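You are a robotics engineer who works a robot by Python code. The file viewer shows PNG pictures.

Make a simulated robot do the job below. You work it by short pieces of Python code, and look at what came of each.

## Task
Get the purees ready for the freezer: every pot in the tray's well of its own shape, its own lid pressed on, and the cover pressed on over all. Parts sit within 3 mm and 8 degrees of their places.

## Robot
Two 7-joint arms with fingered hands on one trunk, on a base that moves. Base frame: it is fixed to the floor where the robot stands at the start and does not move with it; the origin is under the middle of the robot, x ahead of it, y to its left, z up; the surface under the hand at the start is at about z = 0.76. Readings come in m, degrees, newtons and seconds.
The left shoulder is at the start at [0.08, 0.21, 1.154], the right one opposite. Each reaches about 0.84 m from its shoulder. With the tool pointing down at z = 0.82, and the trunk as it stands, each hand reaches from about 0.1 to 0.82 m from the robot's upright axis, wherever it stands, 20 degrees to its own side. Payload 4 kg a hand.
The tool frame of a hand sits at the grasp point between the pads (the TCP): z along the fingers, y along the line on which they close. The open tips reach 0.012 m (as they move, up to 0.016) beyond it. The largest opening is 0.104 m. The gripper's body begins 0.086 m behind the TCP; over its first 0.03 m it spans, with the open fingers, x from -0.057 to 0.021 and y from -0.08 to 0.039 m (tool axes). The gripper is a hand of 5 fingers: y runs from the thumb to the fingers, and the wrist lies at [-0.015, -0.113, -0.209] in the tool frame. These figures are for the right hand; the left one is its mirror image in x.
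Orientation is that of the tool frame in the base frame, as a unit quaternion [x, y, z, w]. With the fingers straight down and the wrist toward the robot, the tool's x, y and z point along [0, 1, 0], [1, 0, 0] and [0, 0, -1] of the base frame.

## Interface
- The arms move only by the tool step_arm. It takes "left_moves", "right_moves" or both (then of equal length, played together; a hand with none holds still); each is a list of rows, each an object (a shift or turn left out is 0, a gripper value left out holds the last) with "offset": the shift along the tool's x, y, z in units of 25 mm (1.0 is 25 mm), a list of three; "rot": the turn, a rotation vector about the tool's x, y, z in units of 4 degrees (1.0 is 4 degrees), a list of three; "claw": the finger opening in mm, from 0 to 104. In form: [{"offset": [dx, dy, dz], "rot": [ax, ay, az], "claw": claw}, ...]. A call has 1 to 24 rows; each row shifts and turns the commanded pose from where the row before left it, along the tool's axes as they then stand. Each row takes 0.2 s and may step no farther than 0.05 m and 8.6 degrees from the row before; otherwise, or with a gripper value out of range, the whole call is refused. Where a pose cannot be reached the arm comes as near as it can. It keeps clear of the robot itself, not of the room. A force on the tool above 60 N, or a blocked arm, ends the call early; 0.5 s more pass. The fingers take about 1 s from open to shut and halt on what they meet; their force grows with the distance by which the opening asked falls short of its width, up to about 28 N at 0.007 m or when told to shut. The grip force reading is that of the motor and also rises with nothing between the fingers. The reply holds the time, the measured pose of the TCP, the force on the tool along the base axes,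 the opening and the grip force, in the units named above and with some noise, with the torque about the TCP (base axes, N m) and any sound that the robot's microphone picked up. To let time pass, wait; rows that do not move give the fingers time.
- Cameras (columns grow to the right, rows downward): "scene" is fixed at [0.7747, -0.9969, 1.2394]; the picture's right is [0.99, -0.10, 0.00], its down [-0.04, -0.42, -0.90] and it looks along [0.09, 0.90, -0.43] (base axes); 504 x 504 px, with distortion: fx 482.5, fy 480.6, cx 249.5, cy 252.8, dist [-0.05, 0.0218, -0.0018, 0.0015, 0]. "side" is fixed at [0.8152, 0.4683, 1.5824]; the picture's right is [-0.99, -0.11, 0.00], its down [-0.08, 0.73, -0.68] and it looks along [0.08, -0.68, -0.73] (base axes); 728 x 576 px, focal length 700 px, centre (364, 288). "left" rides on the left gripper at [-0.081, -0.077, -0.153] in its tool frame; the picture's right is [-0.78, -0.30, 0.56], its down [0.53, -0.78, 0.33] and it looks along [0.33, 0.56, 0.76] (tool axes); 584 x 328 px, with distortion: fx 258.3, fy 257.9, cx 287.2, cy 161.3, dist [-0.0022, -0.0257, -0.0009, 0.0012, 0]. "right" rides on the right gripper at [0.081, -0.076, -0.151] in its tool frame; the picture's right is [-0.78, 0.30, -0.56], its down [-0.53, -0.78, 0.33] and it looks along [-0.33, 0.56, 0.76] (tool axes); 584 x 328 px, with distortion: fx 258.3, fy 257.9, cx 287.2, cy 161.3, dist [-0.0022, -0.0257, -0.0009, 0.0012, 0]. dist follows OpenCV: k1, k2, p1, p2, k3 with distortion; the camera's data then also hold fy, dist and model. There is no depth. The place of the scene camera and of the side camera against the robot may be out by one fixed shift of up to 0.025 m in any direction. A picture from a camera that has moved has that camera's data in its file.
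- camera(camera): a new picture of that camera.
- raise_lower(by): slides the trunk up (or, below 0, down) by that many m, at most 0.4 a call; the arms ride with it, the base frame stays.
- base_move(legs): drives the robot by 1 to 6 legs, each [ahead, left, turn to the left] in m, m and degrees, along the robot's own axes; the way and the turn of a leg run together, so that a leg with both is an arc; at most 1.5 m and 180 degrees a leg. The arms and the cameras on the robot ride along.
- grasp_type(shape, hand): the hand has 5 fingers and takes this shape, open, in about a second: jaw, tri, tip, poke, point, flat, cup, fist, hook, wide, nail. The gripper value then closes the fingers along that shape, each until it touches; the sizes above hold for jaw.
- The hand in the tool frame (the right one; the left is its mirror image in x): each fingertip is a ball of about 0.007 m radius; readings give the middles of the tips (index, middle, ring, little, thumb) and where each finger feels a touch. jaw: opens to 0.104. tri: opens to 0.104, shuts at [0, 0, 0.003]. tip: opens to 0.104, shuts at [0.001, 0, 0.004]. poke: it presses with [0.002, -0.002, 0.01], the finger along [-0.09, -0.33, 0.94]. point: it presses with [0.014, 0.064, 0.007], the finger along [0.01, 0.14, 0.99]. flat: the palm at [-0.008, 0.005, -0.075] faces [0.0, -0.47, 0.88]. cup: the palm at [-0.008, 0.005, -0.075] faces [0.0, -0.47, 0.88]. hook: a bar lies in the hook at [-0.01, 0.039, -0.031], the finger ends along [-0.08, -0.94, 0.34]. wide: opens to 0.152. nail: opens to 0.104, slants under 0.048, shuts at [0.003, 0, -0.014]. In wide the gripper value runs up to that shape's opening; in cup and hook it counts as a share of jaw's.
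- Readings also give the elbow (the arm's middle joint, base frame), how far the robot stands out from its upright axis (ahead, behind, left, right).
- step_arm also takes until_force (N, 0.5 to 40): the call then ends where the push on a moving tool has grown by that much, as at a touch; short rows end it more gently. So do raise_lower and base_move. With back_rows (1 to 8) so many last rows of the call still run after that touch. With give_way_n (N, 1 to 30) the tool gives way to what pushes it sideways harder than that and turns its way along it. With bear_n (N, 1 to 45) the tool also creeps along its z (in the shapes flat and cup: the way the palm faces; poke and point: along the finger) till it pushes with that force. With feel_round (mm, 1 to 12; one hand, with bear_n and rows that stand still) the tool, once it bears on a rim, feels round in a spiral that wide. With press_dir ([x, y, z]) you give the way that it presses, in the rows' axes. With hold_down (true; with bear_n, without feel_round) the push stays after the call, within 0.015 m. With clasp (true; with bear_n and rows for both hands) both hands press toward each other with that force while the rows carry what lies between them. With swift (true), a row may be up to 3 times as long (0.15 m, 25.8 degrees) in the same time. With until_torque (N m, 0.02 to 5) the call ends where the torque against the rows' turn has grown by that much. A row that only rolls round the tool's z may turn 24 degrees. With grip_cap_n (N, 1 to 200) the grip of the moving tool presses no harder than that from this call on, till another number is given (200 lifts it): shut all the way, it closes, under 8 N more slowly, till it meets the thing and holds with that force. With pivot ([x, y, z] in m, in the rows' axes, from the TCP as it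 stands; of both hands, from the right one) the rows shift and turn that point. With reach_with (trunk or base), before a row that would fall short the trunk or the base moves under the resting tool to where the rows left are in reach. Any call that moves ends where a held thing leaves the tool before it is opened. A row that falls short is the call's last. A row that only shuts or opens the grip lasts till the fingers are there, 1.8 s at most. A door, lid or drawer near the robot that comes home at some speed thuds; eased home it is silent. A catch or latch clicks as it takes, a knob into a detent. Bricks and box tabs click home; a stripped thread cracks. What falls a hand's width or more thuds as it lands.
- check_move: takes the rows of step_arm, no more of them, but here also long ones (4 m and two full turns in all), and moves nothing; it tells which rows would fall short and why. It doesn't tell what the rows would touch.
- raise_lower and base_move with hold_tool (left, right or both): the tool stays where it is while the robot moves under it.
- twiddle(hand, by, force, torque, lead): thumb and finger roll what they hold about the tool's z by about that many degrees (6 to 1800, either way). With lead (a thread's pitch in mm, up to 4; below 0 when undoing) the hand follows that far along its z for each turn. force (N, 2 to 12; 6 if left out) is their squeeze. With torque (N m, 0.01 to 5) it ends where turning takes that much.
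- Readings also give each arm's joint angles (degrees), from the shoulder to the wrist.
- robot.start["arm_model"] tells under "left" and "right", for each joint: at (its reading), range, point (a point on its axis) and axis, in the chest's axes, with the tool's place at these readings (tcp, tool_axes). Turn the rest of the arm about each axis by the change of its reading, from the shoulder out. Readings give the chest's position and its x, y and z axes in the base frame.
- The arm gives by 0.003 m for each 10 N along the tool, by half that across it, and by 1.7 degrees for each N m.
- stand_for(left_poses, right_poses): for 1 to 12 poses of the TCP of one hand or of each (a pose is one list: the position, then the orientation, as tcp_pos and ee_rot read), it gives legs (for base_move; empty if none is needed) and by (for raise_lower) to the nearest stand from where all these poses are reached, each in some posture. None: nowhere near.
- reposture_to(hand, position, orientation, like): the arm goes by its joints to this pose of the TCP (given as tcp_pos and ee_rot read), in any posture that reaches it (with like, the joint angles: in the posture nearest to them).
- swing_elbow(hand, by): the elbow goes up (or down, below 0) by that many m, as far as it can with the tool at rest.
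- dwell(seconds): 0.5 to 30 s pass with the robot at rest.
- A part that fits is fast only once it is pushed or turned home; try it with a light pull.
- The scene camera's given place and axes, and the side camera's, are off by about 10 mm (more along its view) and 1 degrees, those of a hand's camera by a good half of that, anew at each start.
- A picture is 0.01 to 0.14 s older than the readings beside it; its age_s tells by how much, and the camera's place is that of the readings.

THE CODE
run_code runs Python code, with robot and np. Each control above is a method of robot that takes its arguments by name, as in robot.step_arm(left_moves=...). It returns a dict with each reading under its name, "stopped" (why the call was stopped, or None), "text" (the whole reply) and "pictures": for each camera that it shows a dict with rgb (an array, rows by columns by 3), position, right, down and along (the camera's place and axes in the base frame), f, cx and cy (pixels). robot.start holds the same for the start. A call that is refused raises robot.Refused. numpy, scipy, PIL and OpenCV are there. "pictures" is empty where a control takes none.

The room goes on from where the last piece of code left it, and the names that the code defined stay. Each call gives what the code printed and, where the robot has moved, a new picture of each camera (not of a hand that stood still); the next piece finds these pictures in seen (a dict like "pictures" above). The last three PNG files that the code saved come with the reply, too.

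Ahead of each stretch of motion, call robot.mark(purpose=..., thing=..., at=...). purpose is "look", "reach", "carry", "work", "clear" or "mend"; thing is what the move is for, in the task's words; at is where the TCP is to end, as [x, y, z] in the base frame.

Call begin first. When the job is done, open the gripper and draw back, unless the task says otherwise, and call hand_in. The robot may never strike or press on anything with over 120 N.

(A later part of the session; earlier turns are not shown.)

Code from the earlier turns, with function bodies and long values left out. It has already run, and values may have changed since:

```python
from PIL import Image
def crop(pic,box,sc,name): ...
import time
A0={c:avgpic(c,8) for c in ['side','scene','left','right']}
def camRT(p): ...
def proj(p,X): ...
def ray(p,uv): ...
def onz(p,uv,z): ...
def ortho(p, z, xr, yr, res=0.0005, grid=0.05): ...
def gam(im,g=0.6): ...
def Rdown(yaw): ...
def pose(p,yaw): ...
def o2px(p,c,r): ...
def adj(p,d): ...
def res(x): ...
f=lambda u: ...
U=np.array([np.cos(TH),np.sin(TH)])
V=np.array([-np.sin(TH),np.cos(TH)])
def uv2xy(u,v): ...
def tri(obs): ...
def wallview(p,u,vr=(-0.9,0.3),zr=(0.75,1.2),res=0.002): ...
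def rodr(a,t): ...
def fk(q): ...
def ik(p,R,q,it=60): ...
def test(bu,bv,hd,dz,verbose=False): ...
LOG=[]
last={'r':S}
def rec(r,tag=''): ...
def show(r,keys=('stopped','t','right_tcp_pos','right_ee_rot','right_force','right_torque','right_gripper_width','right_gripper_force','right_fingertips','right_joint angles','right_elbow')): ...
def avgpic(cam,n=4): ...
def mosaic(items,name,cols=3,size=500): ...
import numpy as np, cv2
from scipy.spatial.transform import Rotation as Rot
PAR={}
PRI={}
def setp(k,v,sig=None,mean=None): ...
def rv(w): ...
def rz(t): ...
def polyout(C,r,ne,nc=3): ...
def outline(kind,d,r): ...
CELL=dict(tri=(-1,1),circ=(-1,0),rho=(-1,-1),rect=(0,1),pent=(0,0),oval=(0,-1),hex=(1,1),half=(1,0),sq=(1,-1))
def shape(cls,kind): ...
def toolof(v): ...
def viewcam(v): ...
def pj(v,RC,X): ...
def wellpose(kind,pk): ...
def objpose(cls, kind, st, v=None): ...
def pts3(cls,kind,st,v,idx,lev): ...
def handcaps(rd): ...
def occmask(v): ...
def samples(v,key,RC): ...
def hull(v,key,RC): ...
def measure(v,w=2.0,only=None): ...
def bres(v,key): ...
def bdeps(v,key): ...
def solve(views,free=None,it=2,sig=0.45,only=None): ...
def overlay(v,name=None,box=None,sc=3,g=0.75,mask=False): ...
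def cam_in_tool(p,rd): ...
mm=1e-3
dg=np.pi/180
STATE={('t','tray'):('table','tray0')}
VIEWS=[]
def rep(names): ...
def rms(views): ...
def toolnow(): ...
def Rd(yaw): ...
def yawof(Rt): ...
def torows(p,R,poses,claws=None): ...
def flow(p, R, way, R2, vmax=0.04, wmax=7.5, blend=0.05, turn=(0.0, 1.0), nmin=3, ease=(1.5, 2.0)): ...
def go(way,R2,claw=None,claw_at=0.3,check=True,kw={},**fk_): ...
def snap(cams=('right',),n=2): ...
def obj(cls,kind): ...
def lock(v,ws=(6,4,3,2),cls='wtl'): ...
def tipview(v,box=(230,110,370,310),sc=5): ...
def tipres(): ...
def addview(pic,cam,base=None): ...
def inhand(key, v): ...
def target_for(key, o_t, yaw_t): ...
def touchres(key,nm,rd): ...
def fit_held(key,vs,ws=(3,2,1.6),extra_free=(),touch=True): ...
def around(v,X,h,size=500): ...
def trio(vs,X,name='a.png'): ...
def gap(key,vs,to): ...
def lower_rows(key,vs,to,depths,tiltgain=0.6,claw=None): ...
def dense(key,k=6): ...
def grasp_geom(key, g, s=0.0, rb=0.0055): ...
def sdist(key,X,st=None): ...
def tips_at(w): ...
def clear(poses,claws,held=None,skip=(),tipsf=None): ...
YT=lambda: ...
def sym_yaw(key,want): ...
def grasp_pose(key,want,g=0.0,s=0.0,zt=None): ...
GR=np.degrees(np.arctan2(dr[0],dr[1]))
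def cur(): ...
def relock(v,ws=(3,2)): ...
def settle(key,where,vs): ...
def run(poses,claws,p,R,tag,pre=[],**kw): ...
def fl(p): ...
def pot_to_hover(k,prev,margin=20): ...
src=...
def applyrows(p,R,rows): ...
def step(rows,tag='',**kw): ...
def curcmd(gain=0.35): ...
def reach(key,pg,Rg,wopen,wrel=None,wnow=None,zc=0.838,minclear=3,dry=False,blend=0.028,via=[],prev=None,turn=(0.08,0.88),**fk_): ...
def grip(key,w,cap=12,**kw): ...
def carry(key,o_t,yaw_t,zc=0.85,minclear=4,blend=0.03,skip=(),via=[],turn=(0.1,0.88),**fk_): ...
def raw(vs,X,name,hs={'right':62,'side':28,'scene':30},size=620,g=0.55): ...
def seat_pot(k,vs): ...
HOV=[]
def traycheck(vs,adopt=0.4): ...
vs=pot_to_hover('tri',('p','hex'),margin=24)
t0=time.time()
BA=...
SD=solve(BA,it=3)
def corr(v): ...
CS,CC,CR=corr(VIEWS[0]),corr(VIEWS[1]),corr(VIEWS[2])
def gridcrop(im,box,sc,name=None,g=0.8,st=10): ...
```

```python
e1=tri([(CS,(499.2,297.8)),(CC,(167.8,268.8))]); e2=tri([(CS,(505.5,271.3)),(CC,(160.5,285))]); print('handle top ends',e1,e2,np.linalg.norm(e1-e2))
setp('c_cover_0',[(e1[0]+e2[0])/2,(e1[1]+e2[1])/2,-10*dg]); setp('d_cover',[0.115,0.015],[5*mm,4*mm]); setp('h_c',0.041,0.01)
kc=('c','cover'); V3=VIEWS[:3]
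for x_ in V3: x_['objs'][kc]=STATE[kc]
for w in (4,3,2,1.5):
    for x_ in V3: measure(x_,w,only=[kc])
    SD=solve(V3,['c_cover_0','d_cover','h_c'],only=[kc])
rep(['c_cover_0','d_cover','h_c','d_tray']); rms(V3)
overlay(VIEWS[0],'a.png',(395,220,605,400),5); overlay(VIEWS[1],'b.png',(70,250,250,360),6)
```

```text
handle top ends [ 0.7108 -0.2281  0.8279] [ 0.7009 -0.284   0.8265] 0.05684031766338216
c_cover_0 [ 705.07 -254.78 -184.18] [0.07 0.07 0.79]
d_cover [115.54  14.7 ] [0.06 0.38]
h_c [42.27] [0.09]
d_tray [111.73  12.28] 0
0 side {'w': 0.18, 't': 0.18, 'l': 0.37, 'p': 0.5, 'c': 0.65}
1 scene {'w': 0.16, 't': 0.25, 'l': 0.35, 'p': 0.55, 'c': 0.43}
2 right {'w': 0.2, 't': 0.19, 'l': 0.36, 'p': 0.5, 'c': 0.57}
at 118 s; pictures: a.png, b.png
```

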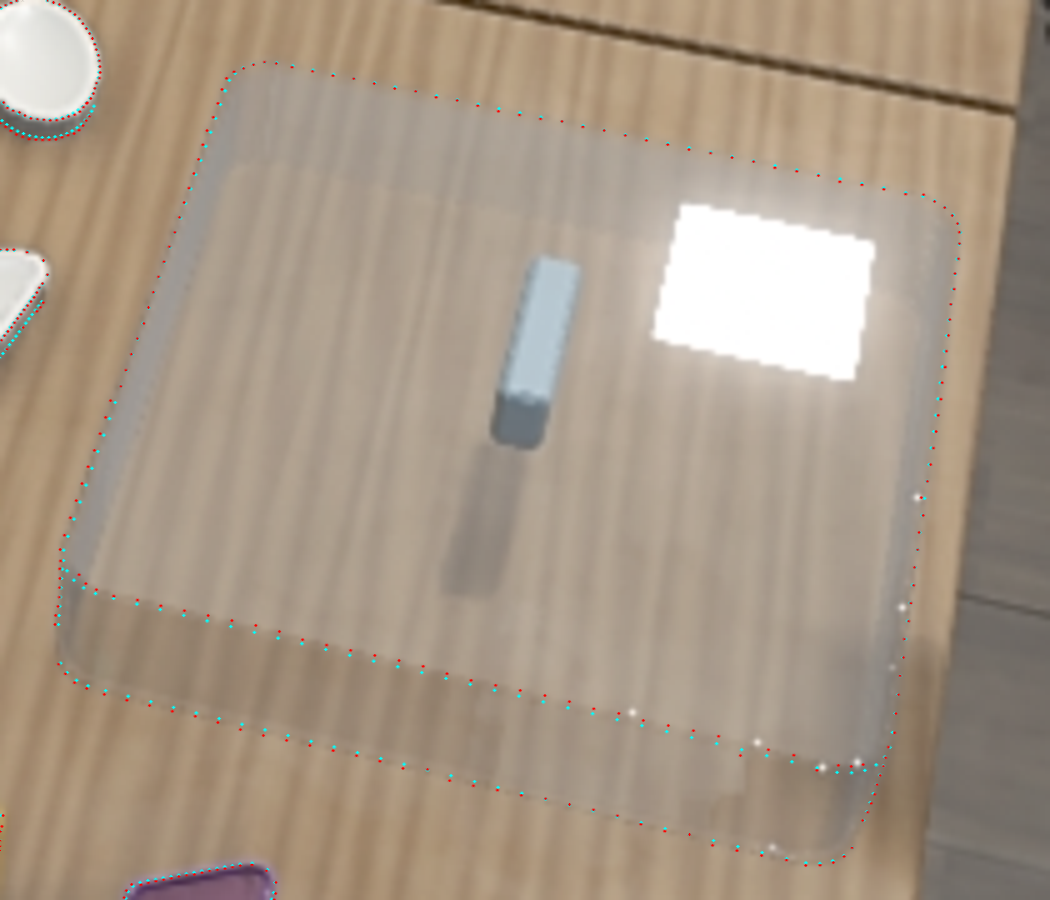

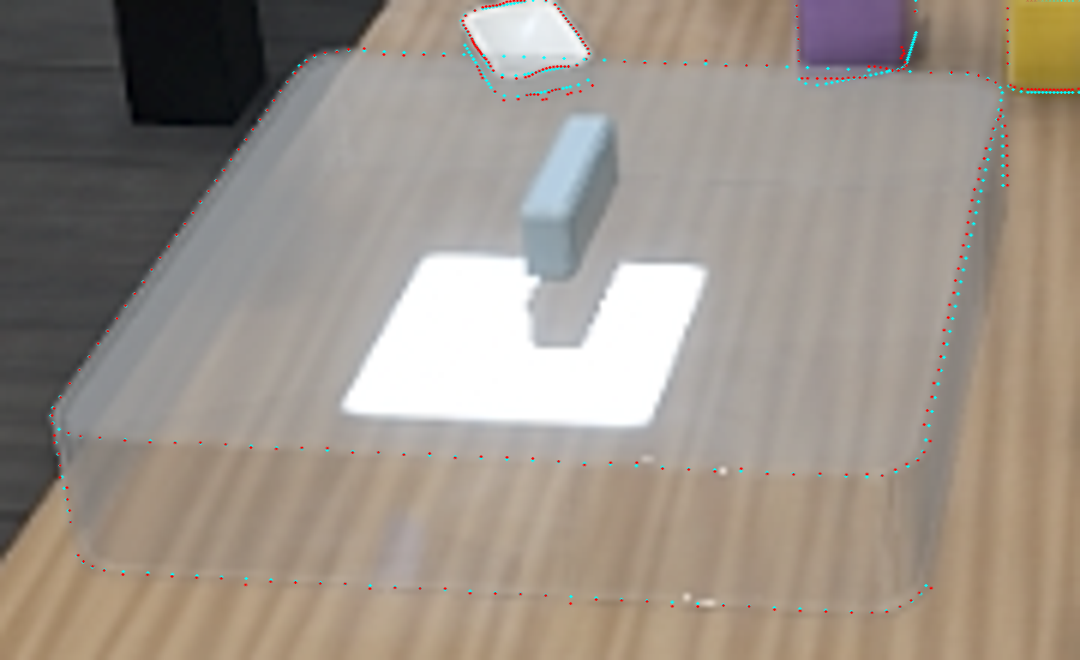

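```python
for x_ in V3: x_['blk'].pop(kc,None); x_['skip']=[kc]
seenw=set()
for tag,rd in LOG:
    if rd['right_shape']=='tri' and tag in('grip','reach','release'):
        t=np.array(rd['right_fingertips']); print(tag,round(rd['right_gripper_width']*1000),(t[[0,1,4],2]*1000).round(1),(t[[0,1,4],1]*1000).round(1),end=' | ')
print()
LG=dict(circ=(-5,0,0),tri=(-23,0,0),oval=(11,0,0),hex=(-10,0,0),sq=(-4,0,0),rect=(18,0,0),pent=(49,0,0),rho=(-33,GR,0.0015))
ZT=lambda:PAR['ztab'][0]+0.0108
PITCH=-0.8*dg
def lid_pose(k):
    want,g,s=LG[k]; pg,Rg,w,yo=grasp_pose(('l',k),want,g,s,zt=ZT()); return pg,Rg@rv(np.array([PITCH,0,0])),w
for k in LG:
    pg,Rg,w=lid_pose(k); print(k,pg,round(np.degrees(yawof(Rg))),round(w,1),clear([(pg,Rg)],[w+20]))
key=('l','circ'); pg,Rg,w=lid_pose('circ')
reach(key,pg+[0,0,0.007],Rg,w+20,wrel=last['r']['right_gripper_width']*1000+12,prev=('p','tri'),zc=0.832)
v=last['hv']; Image.fromarray(around(v,obj(*key)[0],70,900)).save('a.png')
```

```text
grip 39 [4.1 4.6 3.2] [ 26.4  26.1 -27.8] | release 51 [4.1 3.7 3.2] [ 33.   32.1 -34.3] | reach 57 [3.9 3.9 2.5] [ 35.9  36.4 -36.8] | grip 36 [3.1 4.9 3.4] [ 24.4  24.6 -27.6] | release 49 [4.7 3.8 3.2] [ 30.7  30.5 -33. ] | reach 50 [4.3 3.6 3.2] [ 31.7  32.1 -33. ] | grip 27 [3.7 4.1 2.8] [ 20.4  20.5 -22.1] | release 40 [4.2 4.5 3.5] [ 27.1  26.9 -26.9] | reach 46 [4.  3.9 3.1] [ 30.3  30.4 -30.4] | grip 26 [3.3 3.3 3. ] [ 19.3  21.2 -21.5] | release 39 [3.5 3.8 3.1] [ 26.8  24.8 -26.3] | reach 54 [4.2 3.6 2.8] [ 33.8  34.9 -35. ] | grip 34 [3.3 3.2 2.3] [ 23.3  22.3 -23.9] | release 45 [3.9 3.3 3.1] [ 29.2  28.4 -29.9] | reach 49 [4.2 3.5 3.3] [ 31.6  32.3 -32.8] | grip 30 [4.4 3.4 1.9] [ 21.4  20.8 -21. ] | release 42 [4.3 3.2 3.2] [ 27.2  28.6 -29.1] | reach 63 [4.  4.3 3.7] [ 37.7  37.6 -38.9] | grip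 39 [4.3 4.2 3.2] [ 26.2  24.9 -28. ] | release 50 [4.5 3.6 2.7] [ 32.1  33.1 -33. ] | reach 60 [3.7 3.2 3.1] [ 38.   37.9 -38.9] | grip 40 [3.9 4.2 3.4] [ 26.5  27.2 -26.9] | release 50 [4.  4.5 3.5] [ 31.6  33.5 -33.5] | reach 62 [3.7 3.3 3. ] [ 38.5  38.9 -39. ] | grip 37 [3.7 4.3 2.4] [ 21.7  26.2 -29.5] | 
circ [ 0.9331 -0.0581  0.771 ] -5 46.9 {'l_circ': 8.2, 'l_hex': 31.7, 'l_sq': 45.1, 'tray': 149.7}
tri [ 0.8839 -0.3049  0.771 ] -23 46.1 {'l_tri': 6.1, 'c_cover': 15.7, 'tray': 25.8, 'p_circ': 45.8}
oval [ 0.8634 -0.4176  0.771 ] 11 36.0 {'l_oval': 8.2, 'tray': 29.7, 'c_cover': 37.4, 'p_rho': 45.3}
hex [0.962  0.0104 0.771 ] -10 46.8 {'l_sq': 0.8, 'l_hex': 8.2, 'l_circ': 43.3, 'tray': 211.5}
sq [0.8898 0.0236 0.771 ] -4 44.2 {'l_hex': 0.1, 'l_sq': 8.2, 'l_circ': 36.3, 'tray': 237.2}
rect [ 0.6759 -0.0454  0.771 ] 18 32.4 {'l_rect': 8.2, 'c_cover': 51.0, 'l_pent': 62.0, 'tray': 313.4}
pent [0.682  0.0685 0.771 ] 49 46.4 {'l_pent': 7.3, 'l_rect': 47.3, 'tray': 384.5, 'wall': 559.0}
rho [ 1.1958 -0.0726  0.771 ] -3 39.0 {'l_rho': 8.2, 'wall': 27.3, 'tray': 171.0, 'board': 445.4}
  seen-cmd deg [-0.19 -0.25 -0.08]
clear {'p_rect': 3.8, 'tray': 6.2, 'l_circ': 9.2, 'l_hex': 32.3}
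reach rows 10 t 121.5 elbow [ 0.585 -0.239  0.894] chest z 1.1935 F [-0.5, 0.4, 0.5] joints [-5.0, 2.0, 7.0, 103.0, -26.0, -76.0, 43.0]
  landed mm [-1.2 -0.6 -0.9] deg [ 0.05 -0.09 -0.24] reading [-0.3 -1.3  0.1]
at 121 s; pictures: scene, right, side, a.png
```

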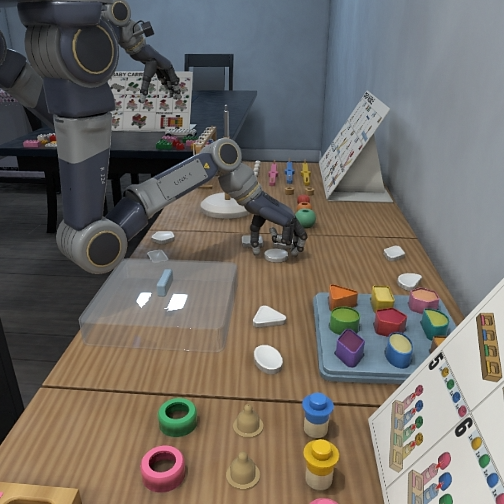

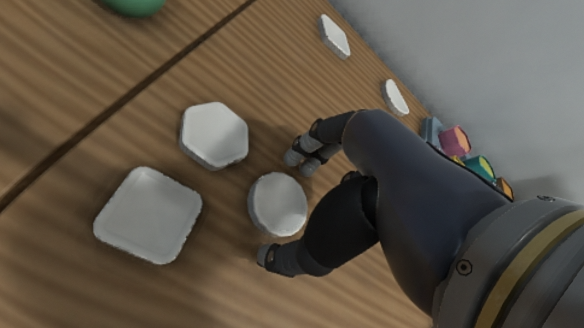

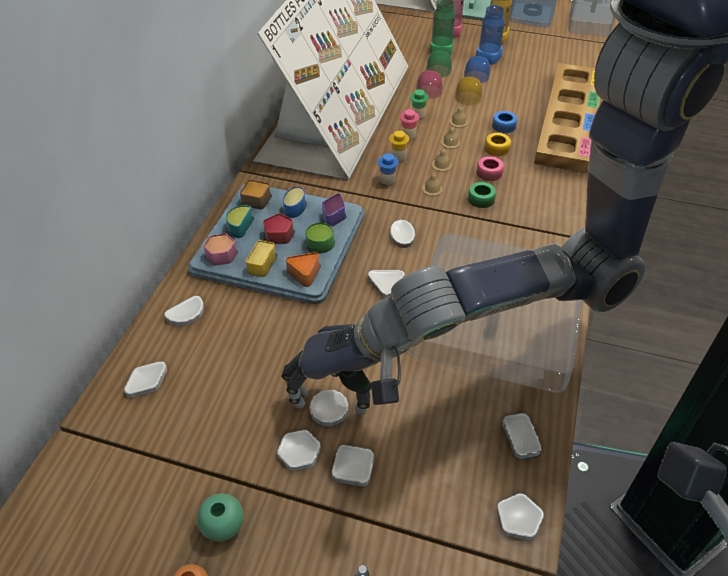

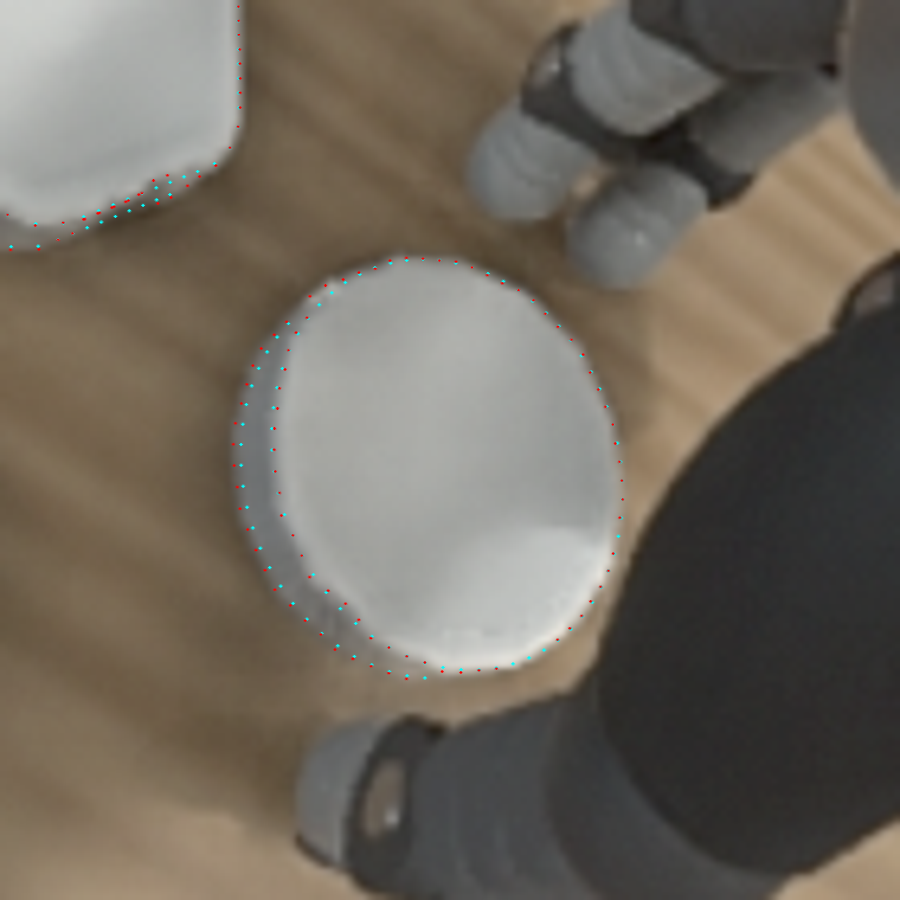

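```python
LG['hex']=(50,0,0)
TV=snap(('side','scene'),6); traycheck(TV,0.7)
def potfit(views,ks=None):
    ks=[('p',k) for k in (ks or CELL)]
    for k in ks:
        o,y=obj(*k); w,yw=obj('w',k[1]); per=2*np.pi/{'tri':3,'pent':5,'hex':6,'sq':4,'half':1,'circ':3600}.get(k[1],2); y0=yw+np.round((y-yw)/per)*per
        nm=STATE[k][1]; m=np.r_[w[:2],y0]; PRI[nm]=(m,np.array([0.5*mm,0.5*mm,1e-3 if k[1]=='circ' else 1.3*dg])); PAR[nm][:]=m
    for w in (2,1.6):
        for x_ in views: measure(x_,w,only=[k for k in ks if k in x_['objs'] and x_['objs'][k]==STATE[k]])
        sd=solve(views,[STATE[k][1] for k in ks],only=ks)
    for k in ks: nm=STATE[k][1]; d=PAR[nm]-PRI[nm][0]; print(k[1],(d[:2]*1000).round(2),round(np.degrees(d[2]),1),end=' | ')
    print()
potfit(TV)
PV=[x_ for x_ in VIEWS if x_['cam']=='right' and x_['id']>12 and any(s[0]=='well' for s in x_['objs'].values()) and x_['pic']['read'].get('right_tcp_pos')[0]>0.97 and x_['pic']['read'].get('right_tcp_pos')[1]<-0.28 and x_['pic']['read'].get('right_tcp_pos')[2]>0.8]
print(len(PV)); potfit(TV+PV)
Image.fromarray(np.hstack([overlay(TV[0],None,(185,175,370,305),4.5),cv2.resize(overlay(TV[1],None,(305,275,465,388),5),(828,585))])).save('b.png')
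def touch_grip(key,pg,Rg,w,cap=12):
    p,R=cur(); e=pg-p; poses=[(np.r_[p[:2]+e[:2]*f_,pg[2]+z],rv(Rot.from_matrix(Rg@R.T).as_rotvec()*f_)@R) for z,f_ in [(-e[2]*0.55,0.7),(0.0012,1),(0,1),(-0.0012,1),(-0.0024,1),(-0.0036,1),(-0.0048,1)]]
    r=step(torows(p,R,poses),'touch',until_force=3); print('touch at',np.round((r['right_tcp_pos']-pg)*1000,1),r['right_force'],r.get('right_touch'))
    return grip(key,w,cap,bear_n=3)
vg=touch_grip(key,pg,Rg,w); show(last['r']); print((toolof(vg[0])[1]-pg)*1000)
Image.fromarray(around(vg[0],obj('w','circ')[0]*0+toolof(vg[0])[1],70,900)).save('a.png')
```

```text
tray shift mm [0.11 0.09] deg 0.0 sd [0.1  0.14 1.44]
tri [0.38 0.36] 0.4 | circ [-0.04  0.2 ] -0.0 | rho [0.49 0.52] 0.4 | rect [0.96 0.  ] -0.2 | pent [0.27 0.3 ] -0.3 | oval [-0.2   0.09] 0.3 | hex [-0.12  0.33] 0.2 | half [0.11 0.17] 0.0 | sq [-0.04 -0.07] 0.2 | 
9
tri [0.38 0.36] 0.4 | circ [-0.13 -0.4 ] 0.0 | rho [0.36 0.71] -0.5 | rect [0.26 0.24] 1.7 | pent [ 0.66 -0.09] -0.2 | oval [ 0.27 -0.19] 0.5 | hex [-0.05  0.58] 0.1 | half [ 0.05 -0.19] 0.6 | sq [-0.23 -0.44] 1.2 | 
STOPPED: stopped in row 7 (right hand): the force on the tool changed by as much as was asked; the 
touch at [1.4 0.8 0.9] [-0.6, 0.1, 1.4] [None, [-0.0128, 0.0399, 0.0122], None, None, [0.004, -0.0473, 0.011]]
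width 0.0445 expected 46.9 force 11.5 touch [[0.0075, 0.0244, 0.0038], [-0.0073, 0.0234, 0.004], None, None, [0.001, -0.0295, 0.0052]]
in hand mm [-2.18 -0.79 -2.95] deg [ 4.66 -0.33  1.05] sd [0.23 0.19 0.41] [0.06 0.55 0.54] jit [ 1.4  0.4 -0.2  2.2 -2.7  0.4] touch [2.1  0.65 1.56]
rms [('right', 56, 0.44)]
{'stopped': None, 't': 124.6, 'right_tcp_pos': [0.9331, -0.0574, 0.772], 'right_ee_rot': [0.736, 0.677, 0.003, 0.003], 'right_force': [-1.7, -0.9, 3.4], 'right_torque': [0.01, 0.15, -0.01], 'right_gripper_width': 0.0445, 'right_gripper_force': 11.5, 'right_fingertips': [[0.0093, 0.0271, 0.0041], [-0.0088, 0.029, 0.0041], [-0.0246, -0.0074, -0.0606], [-0.0357, -0.0082, -0.0656], [0.0002, -0.033, 0.0029]], 'right_joint angles': [-4.6, 1.7, 7.0, 101.4, -25.2, -74.8, 42.6], 'right_elbow': [0.5854, -0.239, 0.8938]}
[-0.192   1.2026  0.2906]
at 125 s; pictures: scene, right, side, b.png, a.png
```

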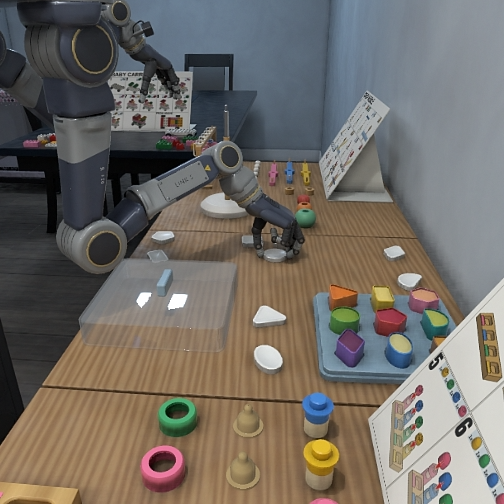

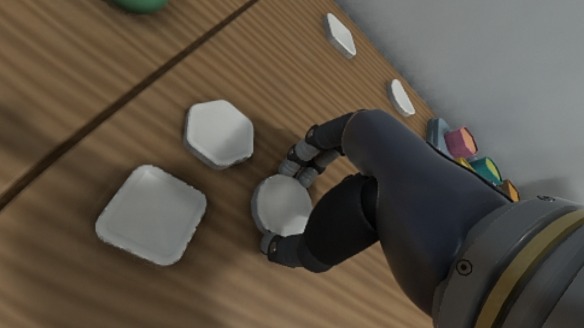

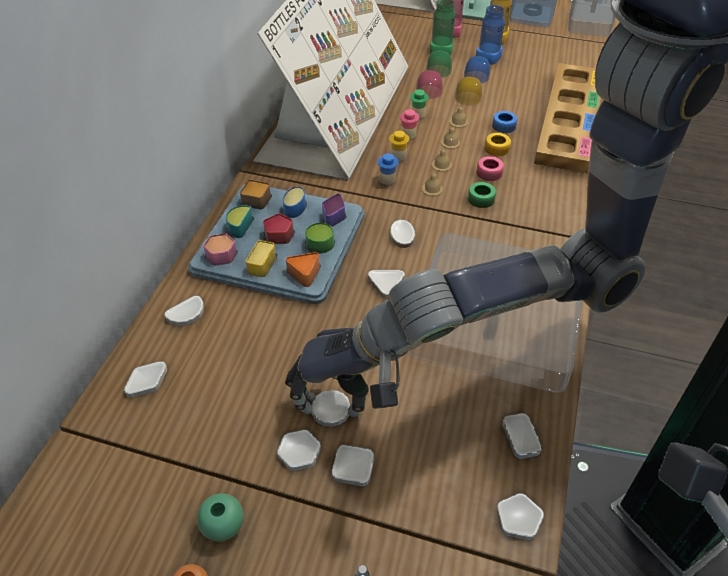

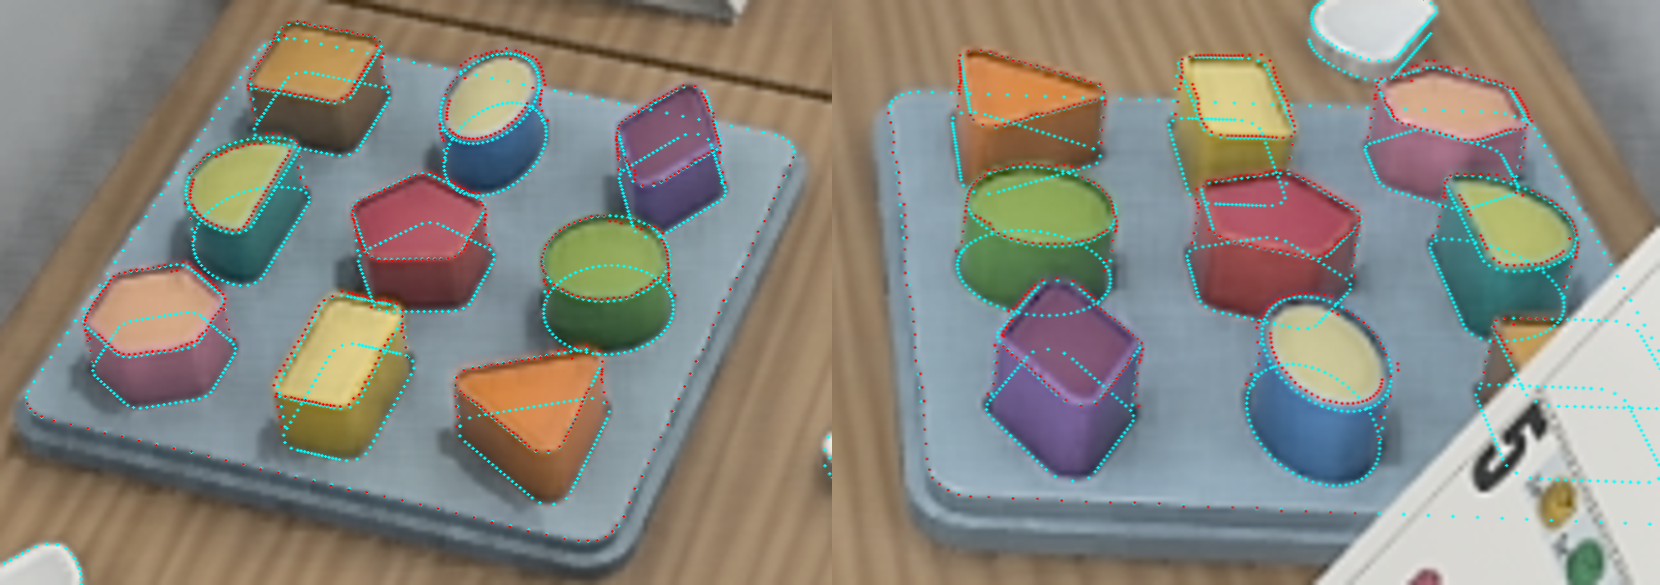

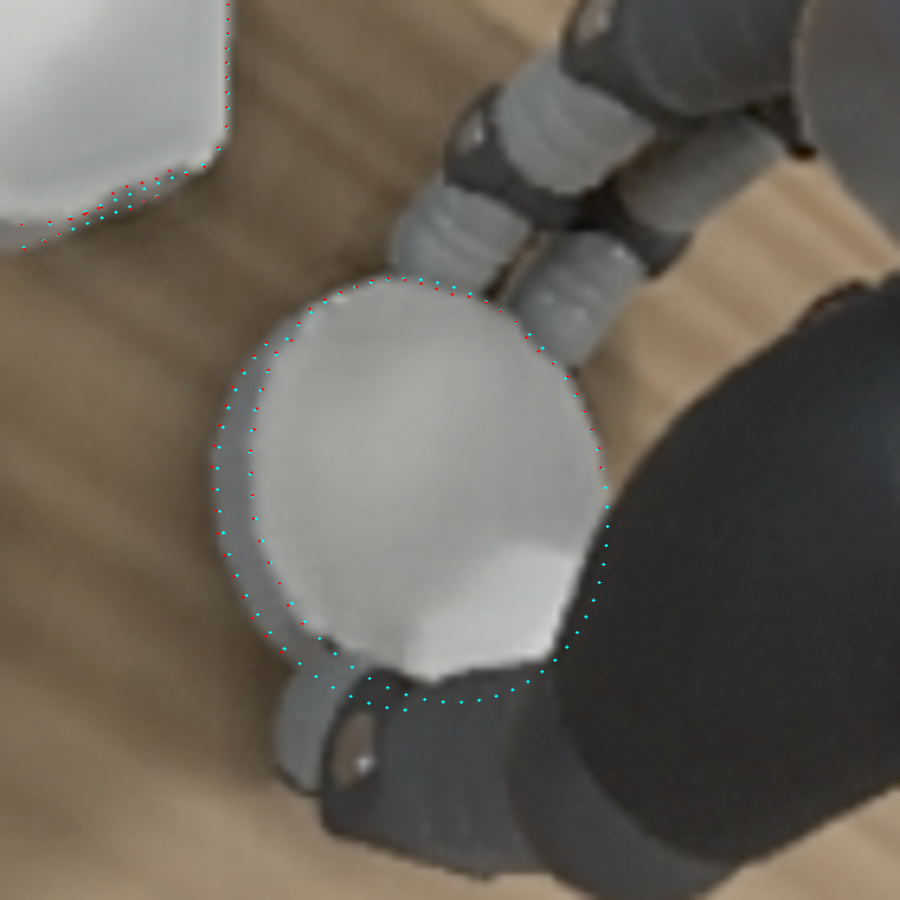

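```python
def lid_hover(k,g=0.0,hov=0.006,zc=0.832,**kw):
    key=('l',k); q=PAR[STATE[key][1]]; per=2*np.pi/{'tri':3,'pent':5,'hex':6,'sq':4,'half':1,'circ':3600}.get(k,2)
    op,yp=obj('p',k); want=YT()+g*dg+q[2]; yt=yp+np.round((want-yp)/per)*per
    vs=carry(key,op+[0,0,PAR['h_l'][0]+hov],yt,zc=zc,skip=[('p',k)],ease=(2.5,2.0),**kw)
    print('width',last['r']['right_gripper_width'],last['r']['right_gripper_force'],last['r'].get('right_touch'))
    nm=STATE[key][1]; PRI[nm][1][[3,4,5]]=[1.5*mm,3*dg,3*dg]
    fit_held(key,vs,touch=False); gap(key,vs,('p',k)); trio(vs,op+[0,0,0.006]); return vs
vs=lid_hover('circ')
```

```text
seen-cmd deg [0.22 0.01 0.06]
clear {'p_rho': 16.4, 'p_pent': 17.1, 'p_tri': 18.9, 'l_hex': 22.0}
carry rows 13 t 127.7 elbow [ 0.648 -0.214  0.898] chest z 1.1946 F [0.2, -0.4, -0.4] joints [33.0, 13.0, 37.0, 101.0, 5.0, -76.0, -21.0]
  landed mm [-0.  -1.3 -0.8] deg [ 0.02 -0.06  0.05] reading [ 0.3 -0.8  1.1]
width 0.044 12.3 [[0.0068, 0.0242, 0.0038], [-0.0069, 0.0226, 0.0041], None, None, [0.0008, -0.0278, 0.0034]]
in hand mm [-2.39 -0.41 -2.88] deg [ 4.66 -0.75  1.12] sd [0.19 0.13 0.26] [0.06 0.45 0.53] jit [-0.3 -0.4 -1.1  2.3 -3.3  2. ] touch [ 1.82  0.07 -0.33]
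rms [('right', 51, 0.63), ('side', 62, 0.49), ('scene', 67, 0.41)]
to go mm [ 0.18  1.02 -5.34] yaw 0.06 tilt [0.1  0.38]
at 128 s; pictures: scene, right, side, a.png
```

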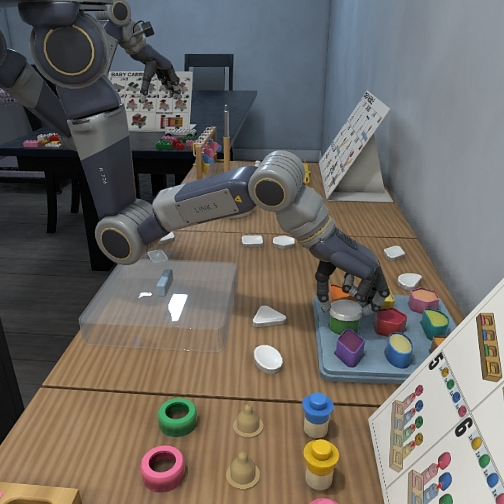

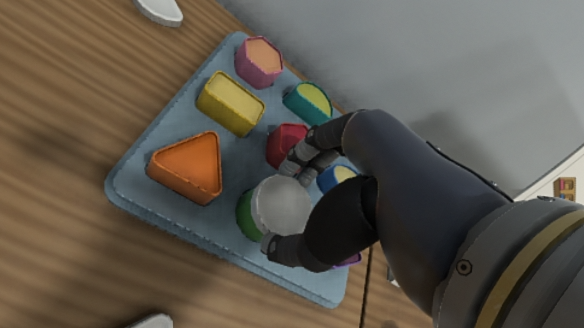

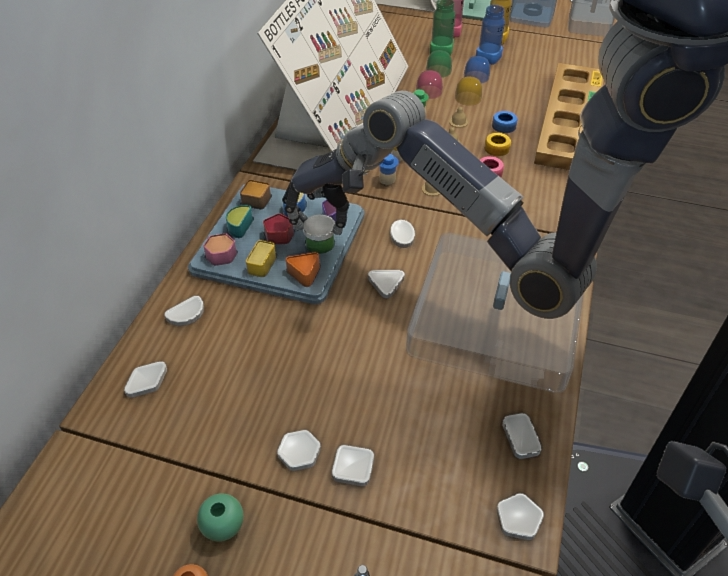

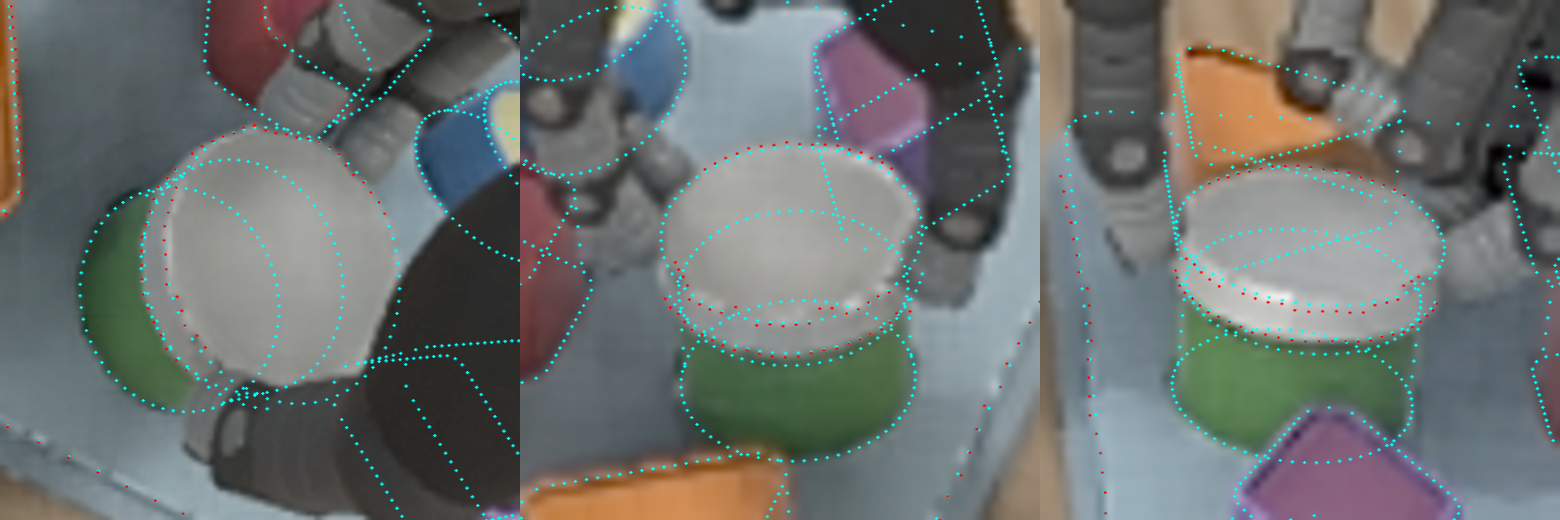

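```python
src=src.replace("elif key[0]=='l': sc=np.where((typ<=1)[:,None]","elif key[0]=='l': sc=np.where(((typ<=1)&(v['objs'][key][0]=='table'))[:,None]")
src=src.replace("if key[0]=='l': wt*=np.where(typ<=1,1,0.35)","if key[0]=='l': wt*=np.where(typ<=1,1,0.35) if v['objs'][key][0]=='table' else np.where(typ==0,1,np.where(typ==1,0.4,0.8))")
exec(src); open('fit.py','w').write(src)
key=('l','circ'); fit_held(key,vs,(2,1.6),touch=False); d=gap(key,vs,('p','circ'))[0]; h=-d[2]
dep=[(-h*0.8,0.75),(-h*0.5,1),(-0.001,1),(0.0005,1)]+[(0.0005+0.0013*i,1) for i in range(1,9)]
rows,pt,poses=lower_rows(key,vs,('p','circ'),dep,tiltgain=0.6)
r=step(rows,'lid',until_force=4); print(r['right_force'],r['right_tcp_pos'],r.get('right_touch'))
v2=snap(('right','side','scene'),2); relock(v2[0]); fit_held(key,v2,(2,1.6),touch=False); gap(key,v2,('p','circ')); trio(v2,obj('p','circ')[0])
```

```text
in hand mm [-2.63 -0.29 -2.7 ] deg [ 4.66 -1.43  0.67] sd [0.18 0.13 0.25] [0.06 0.44 0.56] jit [-0.2 -0.4 -1.1  2.6 -2.8  2.1] touch [ 2.02  0.33 -0.57]
rms [('right', 53, 0.68), ('side', 63, 0.43), ('scene', 69, 0.6)]
to go mm [ 0.34  0.98 -5.57] yaw 0.06 tilt [-0.19  1.11]
to go mm [ 0.34  0.98 -5.57] yaw 0.06 tilt [-0.19  1.11]
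STOPPED: stopped in row 6 (right hand): the force on the tool changed by as much as was asked; the 
[-0.4, 0.5, 1.7] [0.9986, -0.3632, 0.8132] [[0.0069, 0.0228, 0.0042], [-0.0084, 0.0233, 0.004], None, None, [0.0004, -0.0282, 0.0032]]
in hand mm [-2.75 -0.32 -2.09] deg [ 4.66 -1.46  1.43] sd [0.18 0.13 0.25] [0.06 0.46 0.56] jit [ 0.  -0.8 -0.7  1.4 -3.  -0.1] touch [ 0.86  1.55 -0.31]
rms [('right', 53, 0.51), ('side', 61, 0.5), ('scene', 69, 0.58)]
to go mm [-0.52 -0.83 -1.09] yaw 0.11 tilt [0.48 0.58]
at 129 s; pictures: scene, right, side, a.png
```

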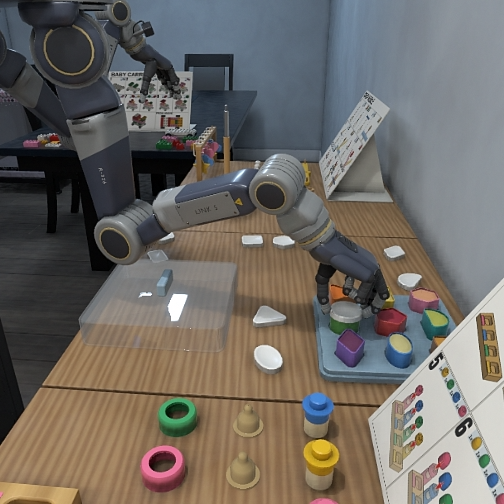

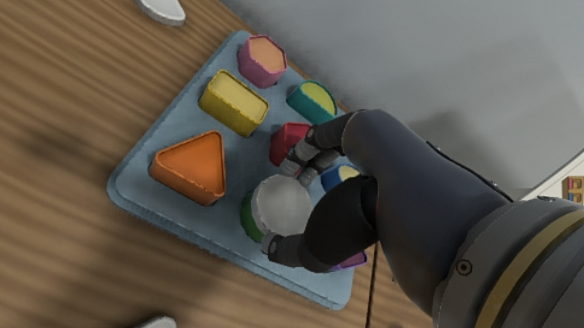

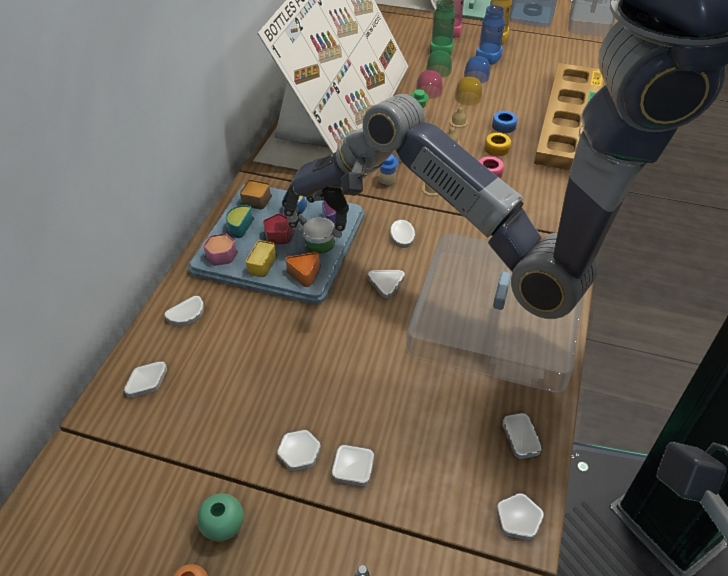

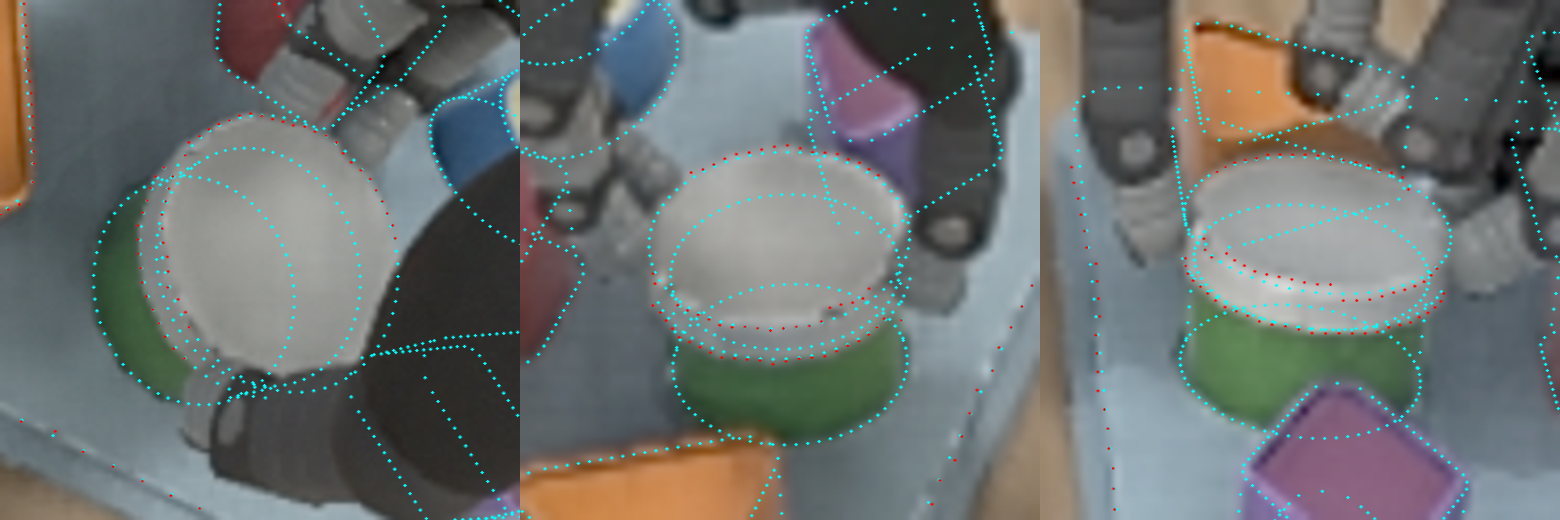

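```python
robot.mark(purpose='work',thing='press the round lid on',at=fl(cur()[0]-[0,0,0.006]))
p,R=cur(); poses=[(p+np.array([-0.0005,-0.0008,0])*f_,R) for f_ in (0.5,1)]
r=step(torows(p,R,poses)+[{}]*5,'press',bear_n=8); print(r['text'].split('right_tcp_pos')[1][:700])
v2=snap(('right','side','scene'),2); relock(v2[0]); fit_held(key,v2,(3,2,1.6),touch=False); gap(key,v2,('p','circ')); trio(v2,obj('p','circ')[0])
```

```text
: [0.9986, -0.3627, 0.8077]
right_ee_rot: [0.767, 0.642, 0.011, 0.004]
right_force: [-0.4, 0.3, 7.5]
right_mean force: [-0.71, 0.56, 5.35]
right_torque: [-0.01, 0.07, 0.03]
right_gripper_width: 0.0446
right_gripper_force: 11.8
right_shape: tri
right_fingertips: [[0.009, 0.0276, 0.0038], [-0.0088, 0.029, 0.0041], [-0.025, -0.0043, -0.0652], [-0.0374, -0.0053, -0.0705], [0.0002, -0.033, 0.0029]]
right_touch: [[0.0072, 0.0234, 0.0043], [-0.0074, 0.0231, 0.003], -, -, [-0.0004, -0.0279, 0.0035]]
right_joint angles: [32.5, 12.3, 36.8, 99.2, 6.3, -73.3, -20.7]
right_elbow: [0.6446, -0.2145, 0.9011]
right joints allow a turn about the tool's z of: [190.0, -180.0]
trunk travel left (down, up): [-0.5
in hand mm [-2.96 -0.5  -0.88] deg [ 4.66 -0.69  1.14] sd [0.18 0.13 0.27] [0.06 0.44 0.53] jit [ 0.9 -2.4 -0.6  1.5 -5.5  0.2] touch [ 1.79  1.22 -0.86]
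rms [('right', 54, 0.43), ('side', 60, 0.53), ('scene', 68, 0.42)]
to go mm [-0.21 -0.32  4.17] yaw 0.16 tilt [-0.29 -0.04]
at 131 s; pictures: scene, right, side, a.png
```

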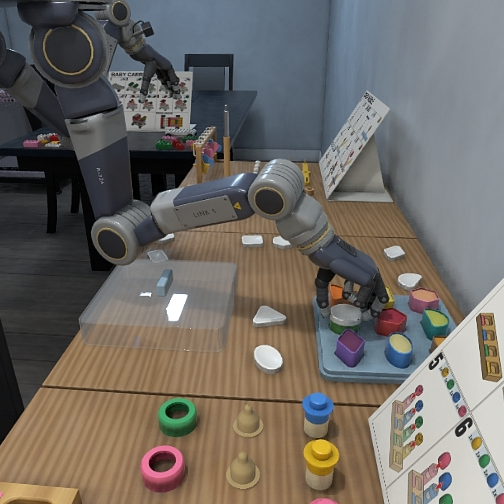

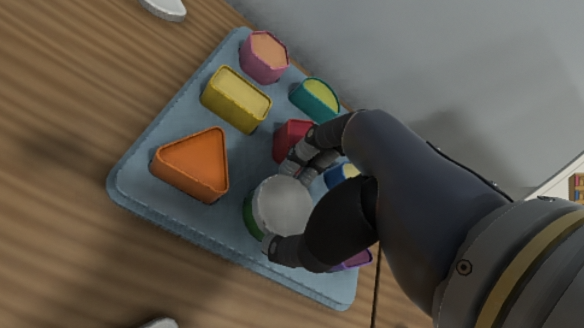

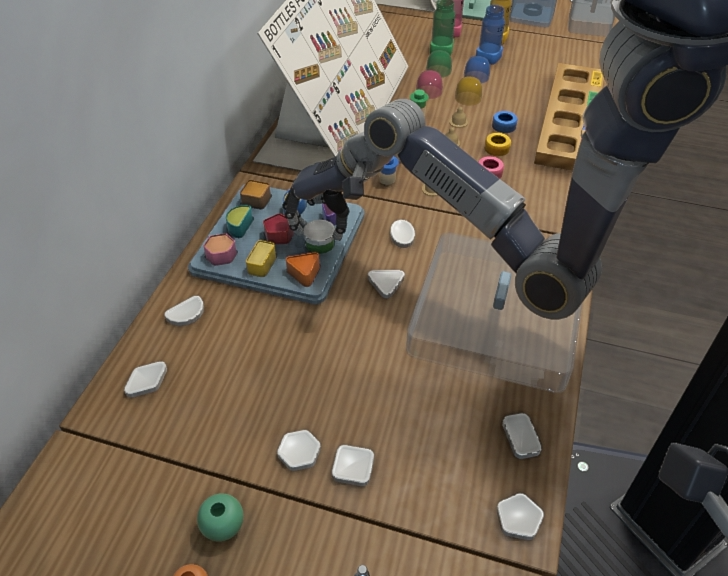

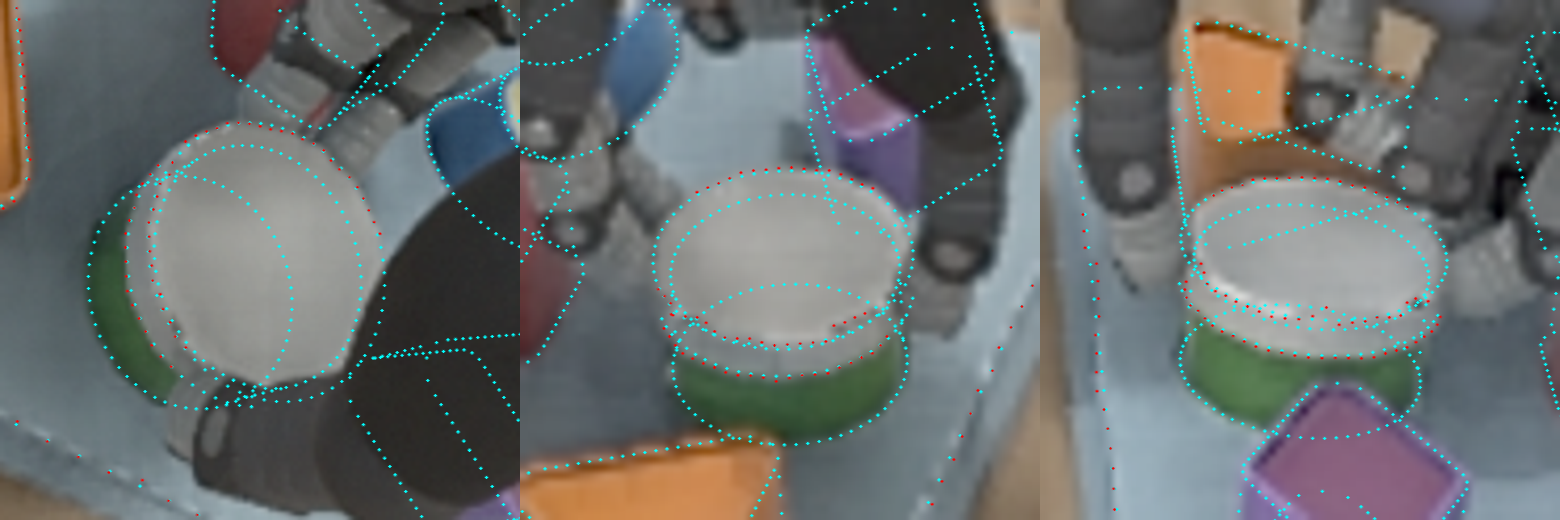

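```python
r=step([{'claw':30}]+[{}]*7,'press',bear_n=20,grip_cap_n=20); print(r['text'].split('right_tcp_pos')[1])
v2=snap(('right','side','scene'),2); relock(v2[0]); fit_held(key,v2,(3,2,1.6),touch=False); gap(key,v2,('p','circ')); trio(v2,obj('p','circ')[0])
```

```text
TEXT: ['heard: snap']
: [0.998, -0.365, 0.79]
right_ee_rot: [0.767, 0.641, 0.012, 0.006]
right_force: [-2.5, -0.4, 15.9]
right_mean force: [-1.77, 0.26, 12.25]
right_torque: [0.01, 0.14, 0.01]
right_gripper_width: 0.0354
right_gripper_force: 19.4
right_shape: tri
right_fingertips: [[0.0088, 0.0237, 0.0023], [-0.0083, 0.0243, 0.0043], [-0.025, -0.0043, -0.0652], [-0.0374, -0.0053, -0.0705], [0.0008, -0.0287, 0.003]]
right_touch: [[0.0074, 0.0187, 0.0032], [-0.0072, 0.0201, 0.0035], -, -, [0.0015, -0.0272, 0.0054]]
right_joint angles: [32.2, 10.9, 36.8, 96.9, 7.1, -69.6, -20.7]
right_elbow: [0.6371, -0.2152, 0.8973]
right joints allow a turn about the tool's z of: [190.0, -180.0]
trunk travel left (down, up): [-0.569, 0.271]
robot x, y, heading: [0.4031, -0.1235, 39.7]
stands out: [0.607, 0.27, 0.278, 0.626]
chest position: [0.4007, -0.1208, 1.1943]
chest axes: [[0.7686, 0.6398, -0.0011], [-0.6398, 0.7686, -0.0013], [0.0, 0.0017, 1.0]]
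heard: snap
in hand mm [-0.97 -1.12 -2.09] deg [4.66 0.72 0.14] sd [0.93 0.6  1.33] [0.06 2.92 2.93] jit [ 0.7 -0.9 -1.3 -3.1 -3.6 -1.2] touch [-4.32 -3.82  0.61]
rms [('right', 8, 0.83)]
to go mm [-2.78  0.55 22.23] yaw 0.17 tilt [-1.7 -0.9]
at 134 s; pictures: scene, right, side, a.png
```

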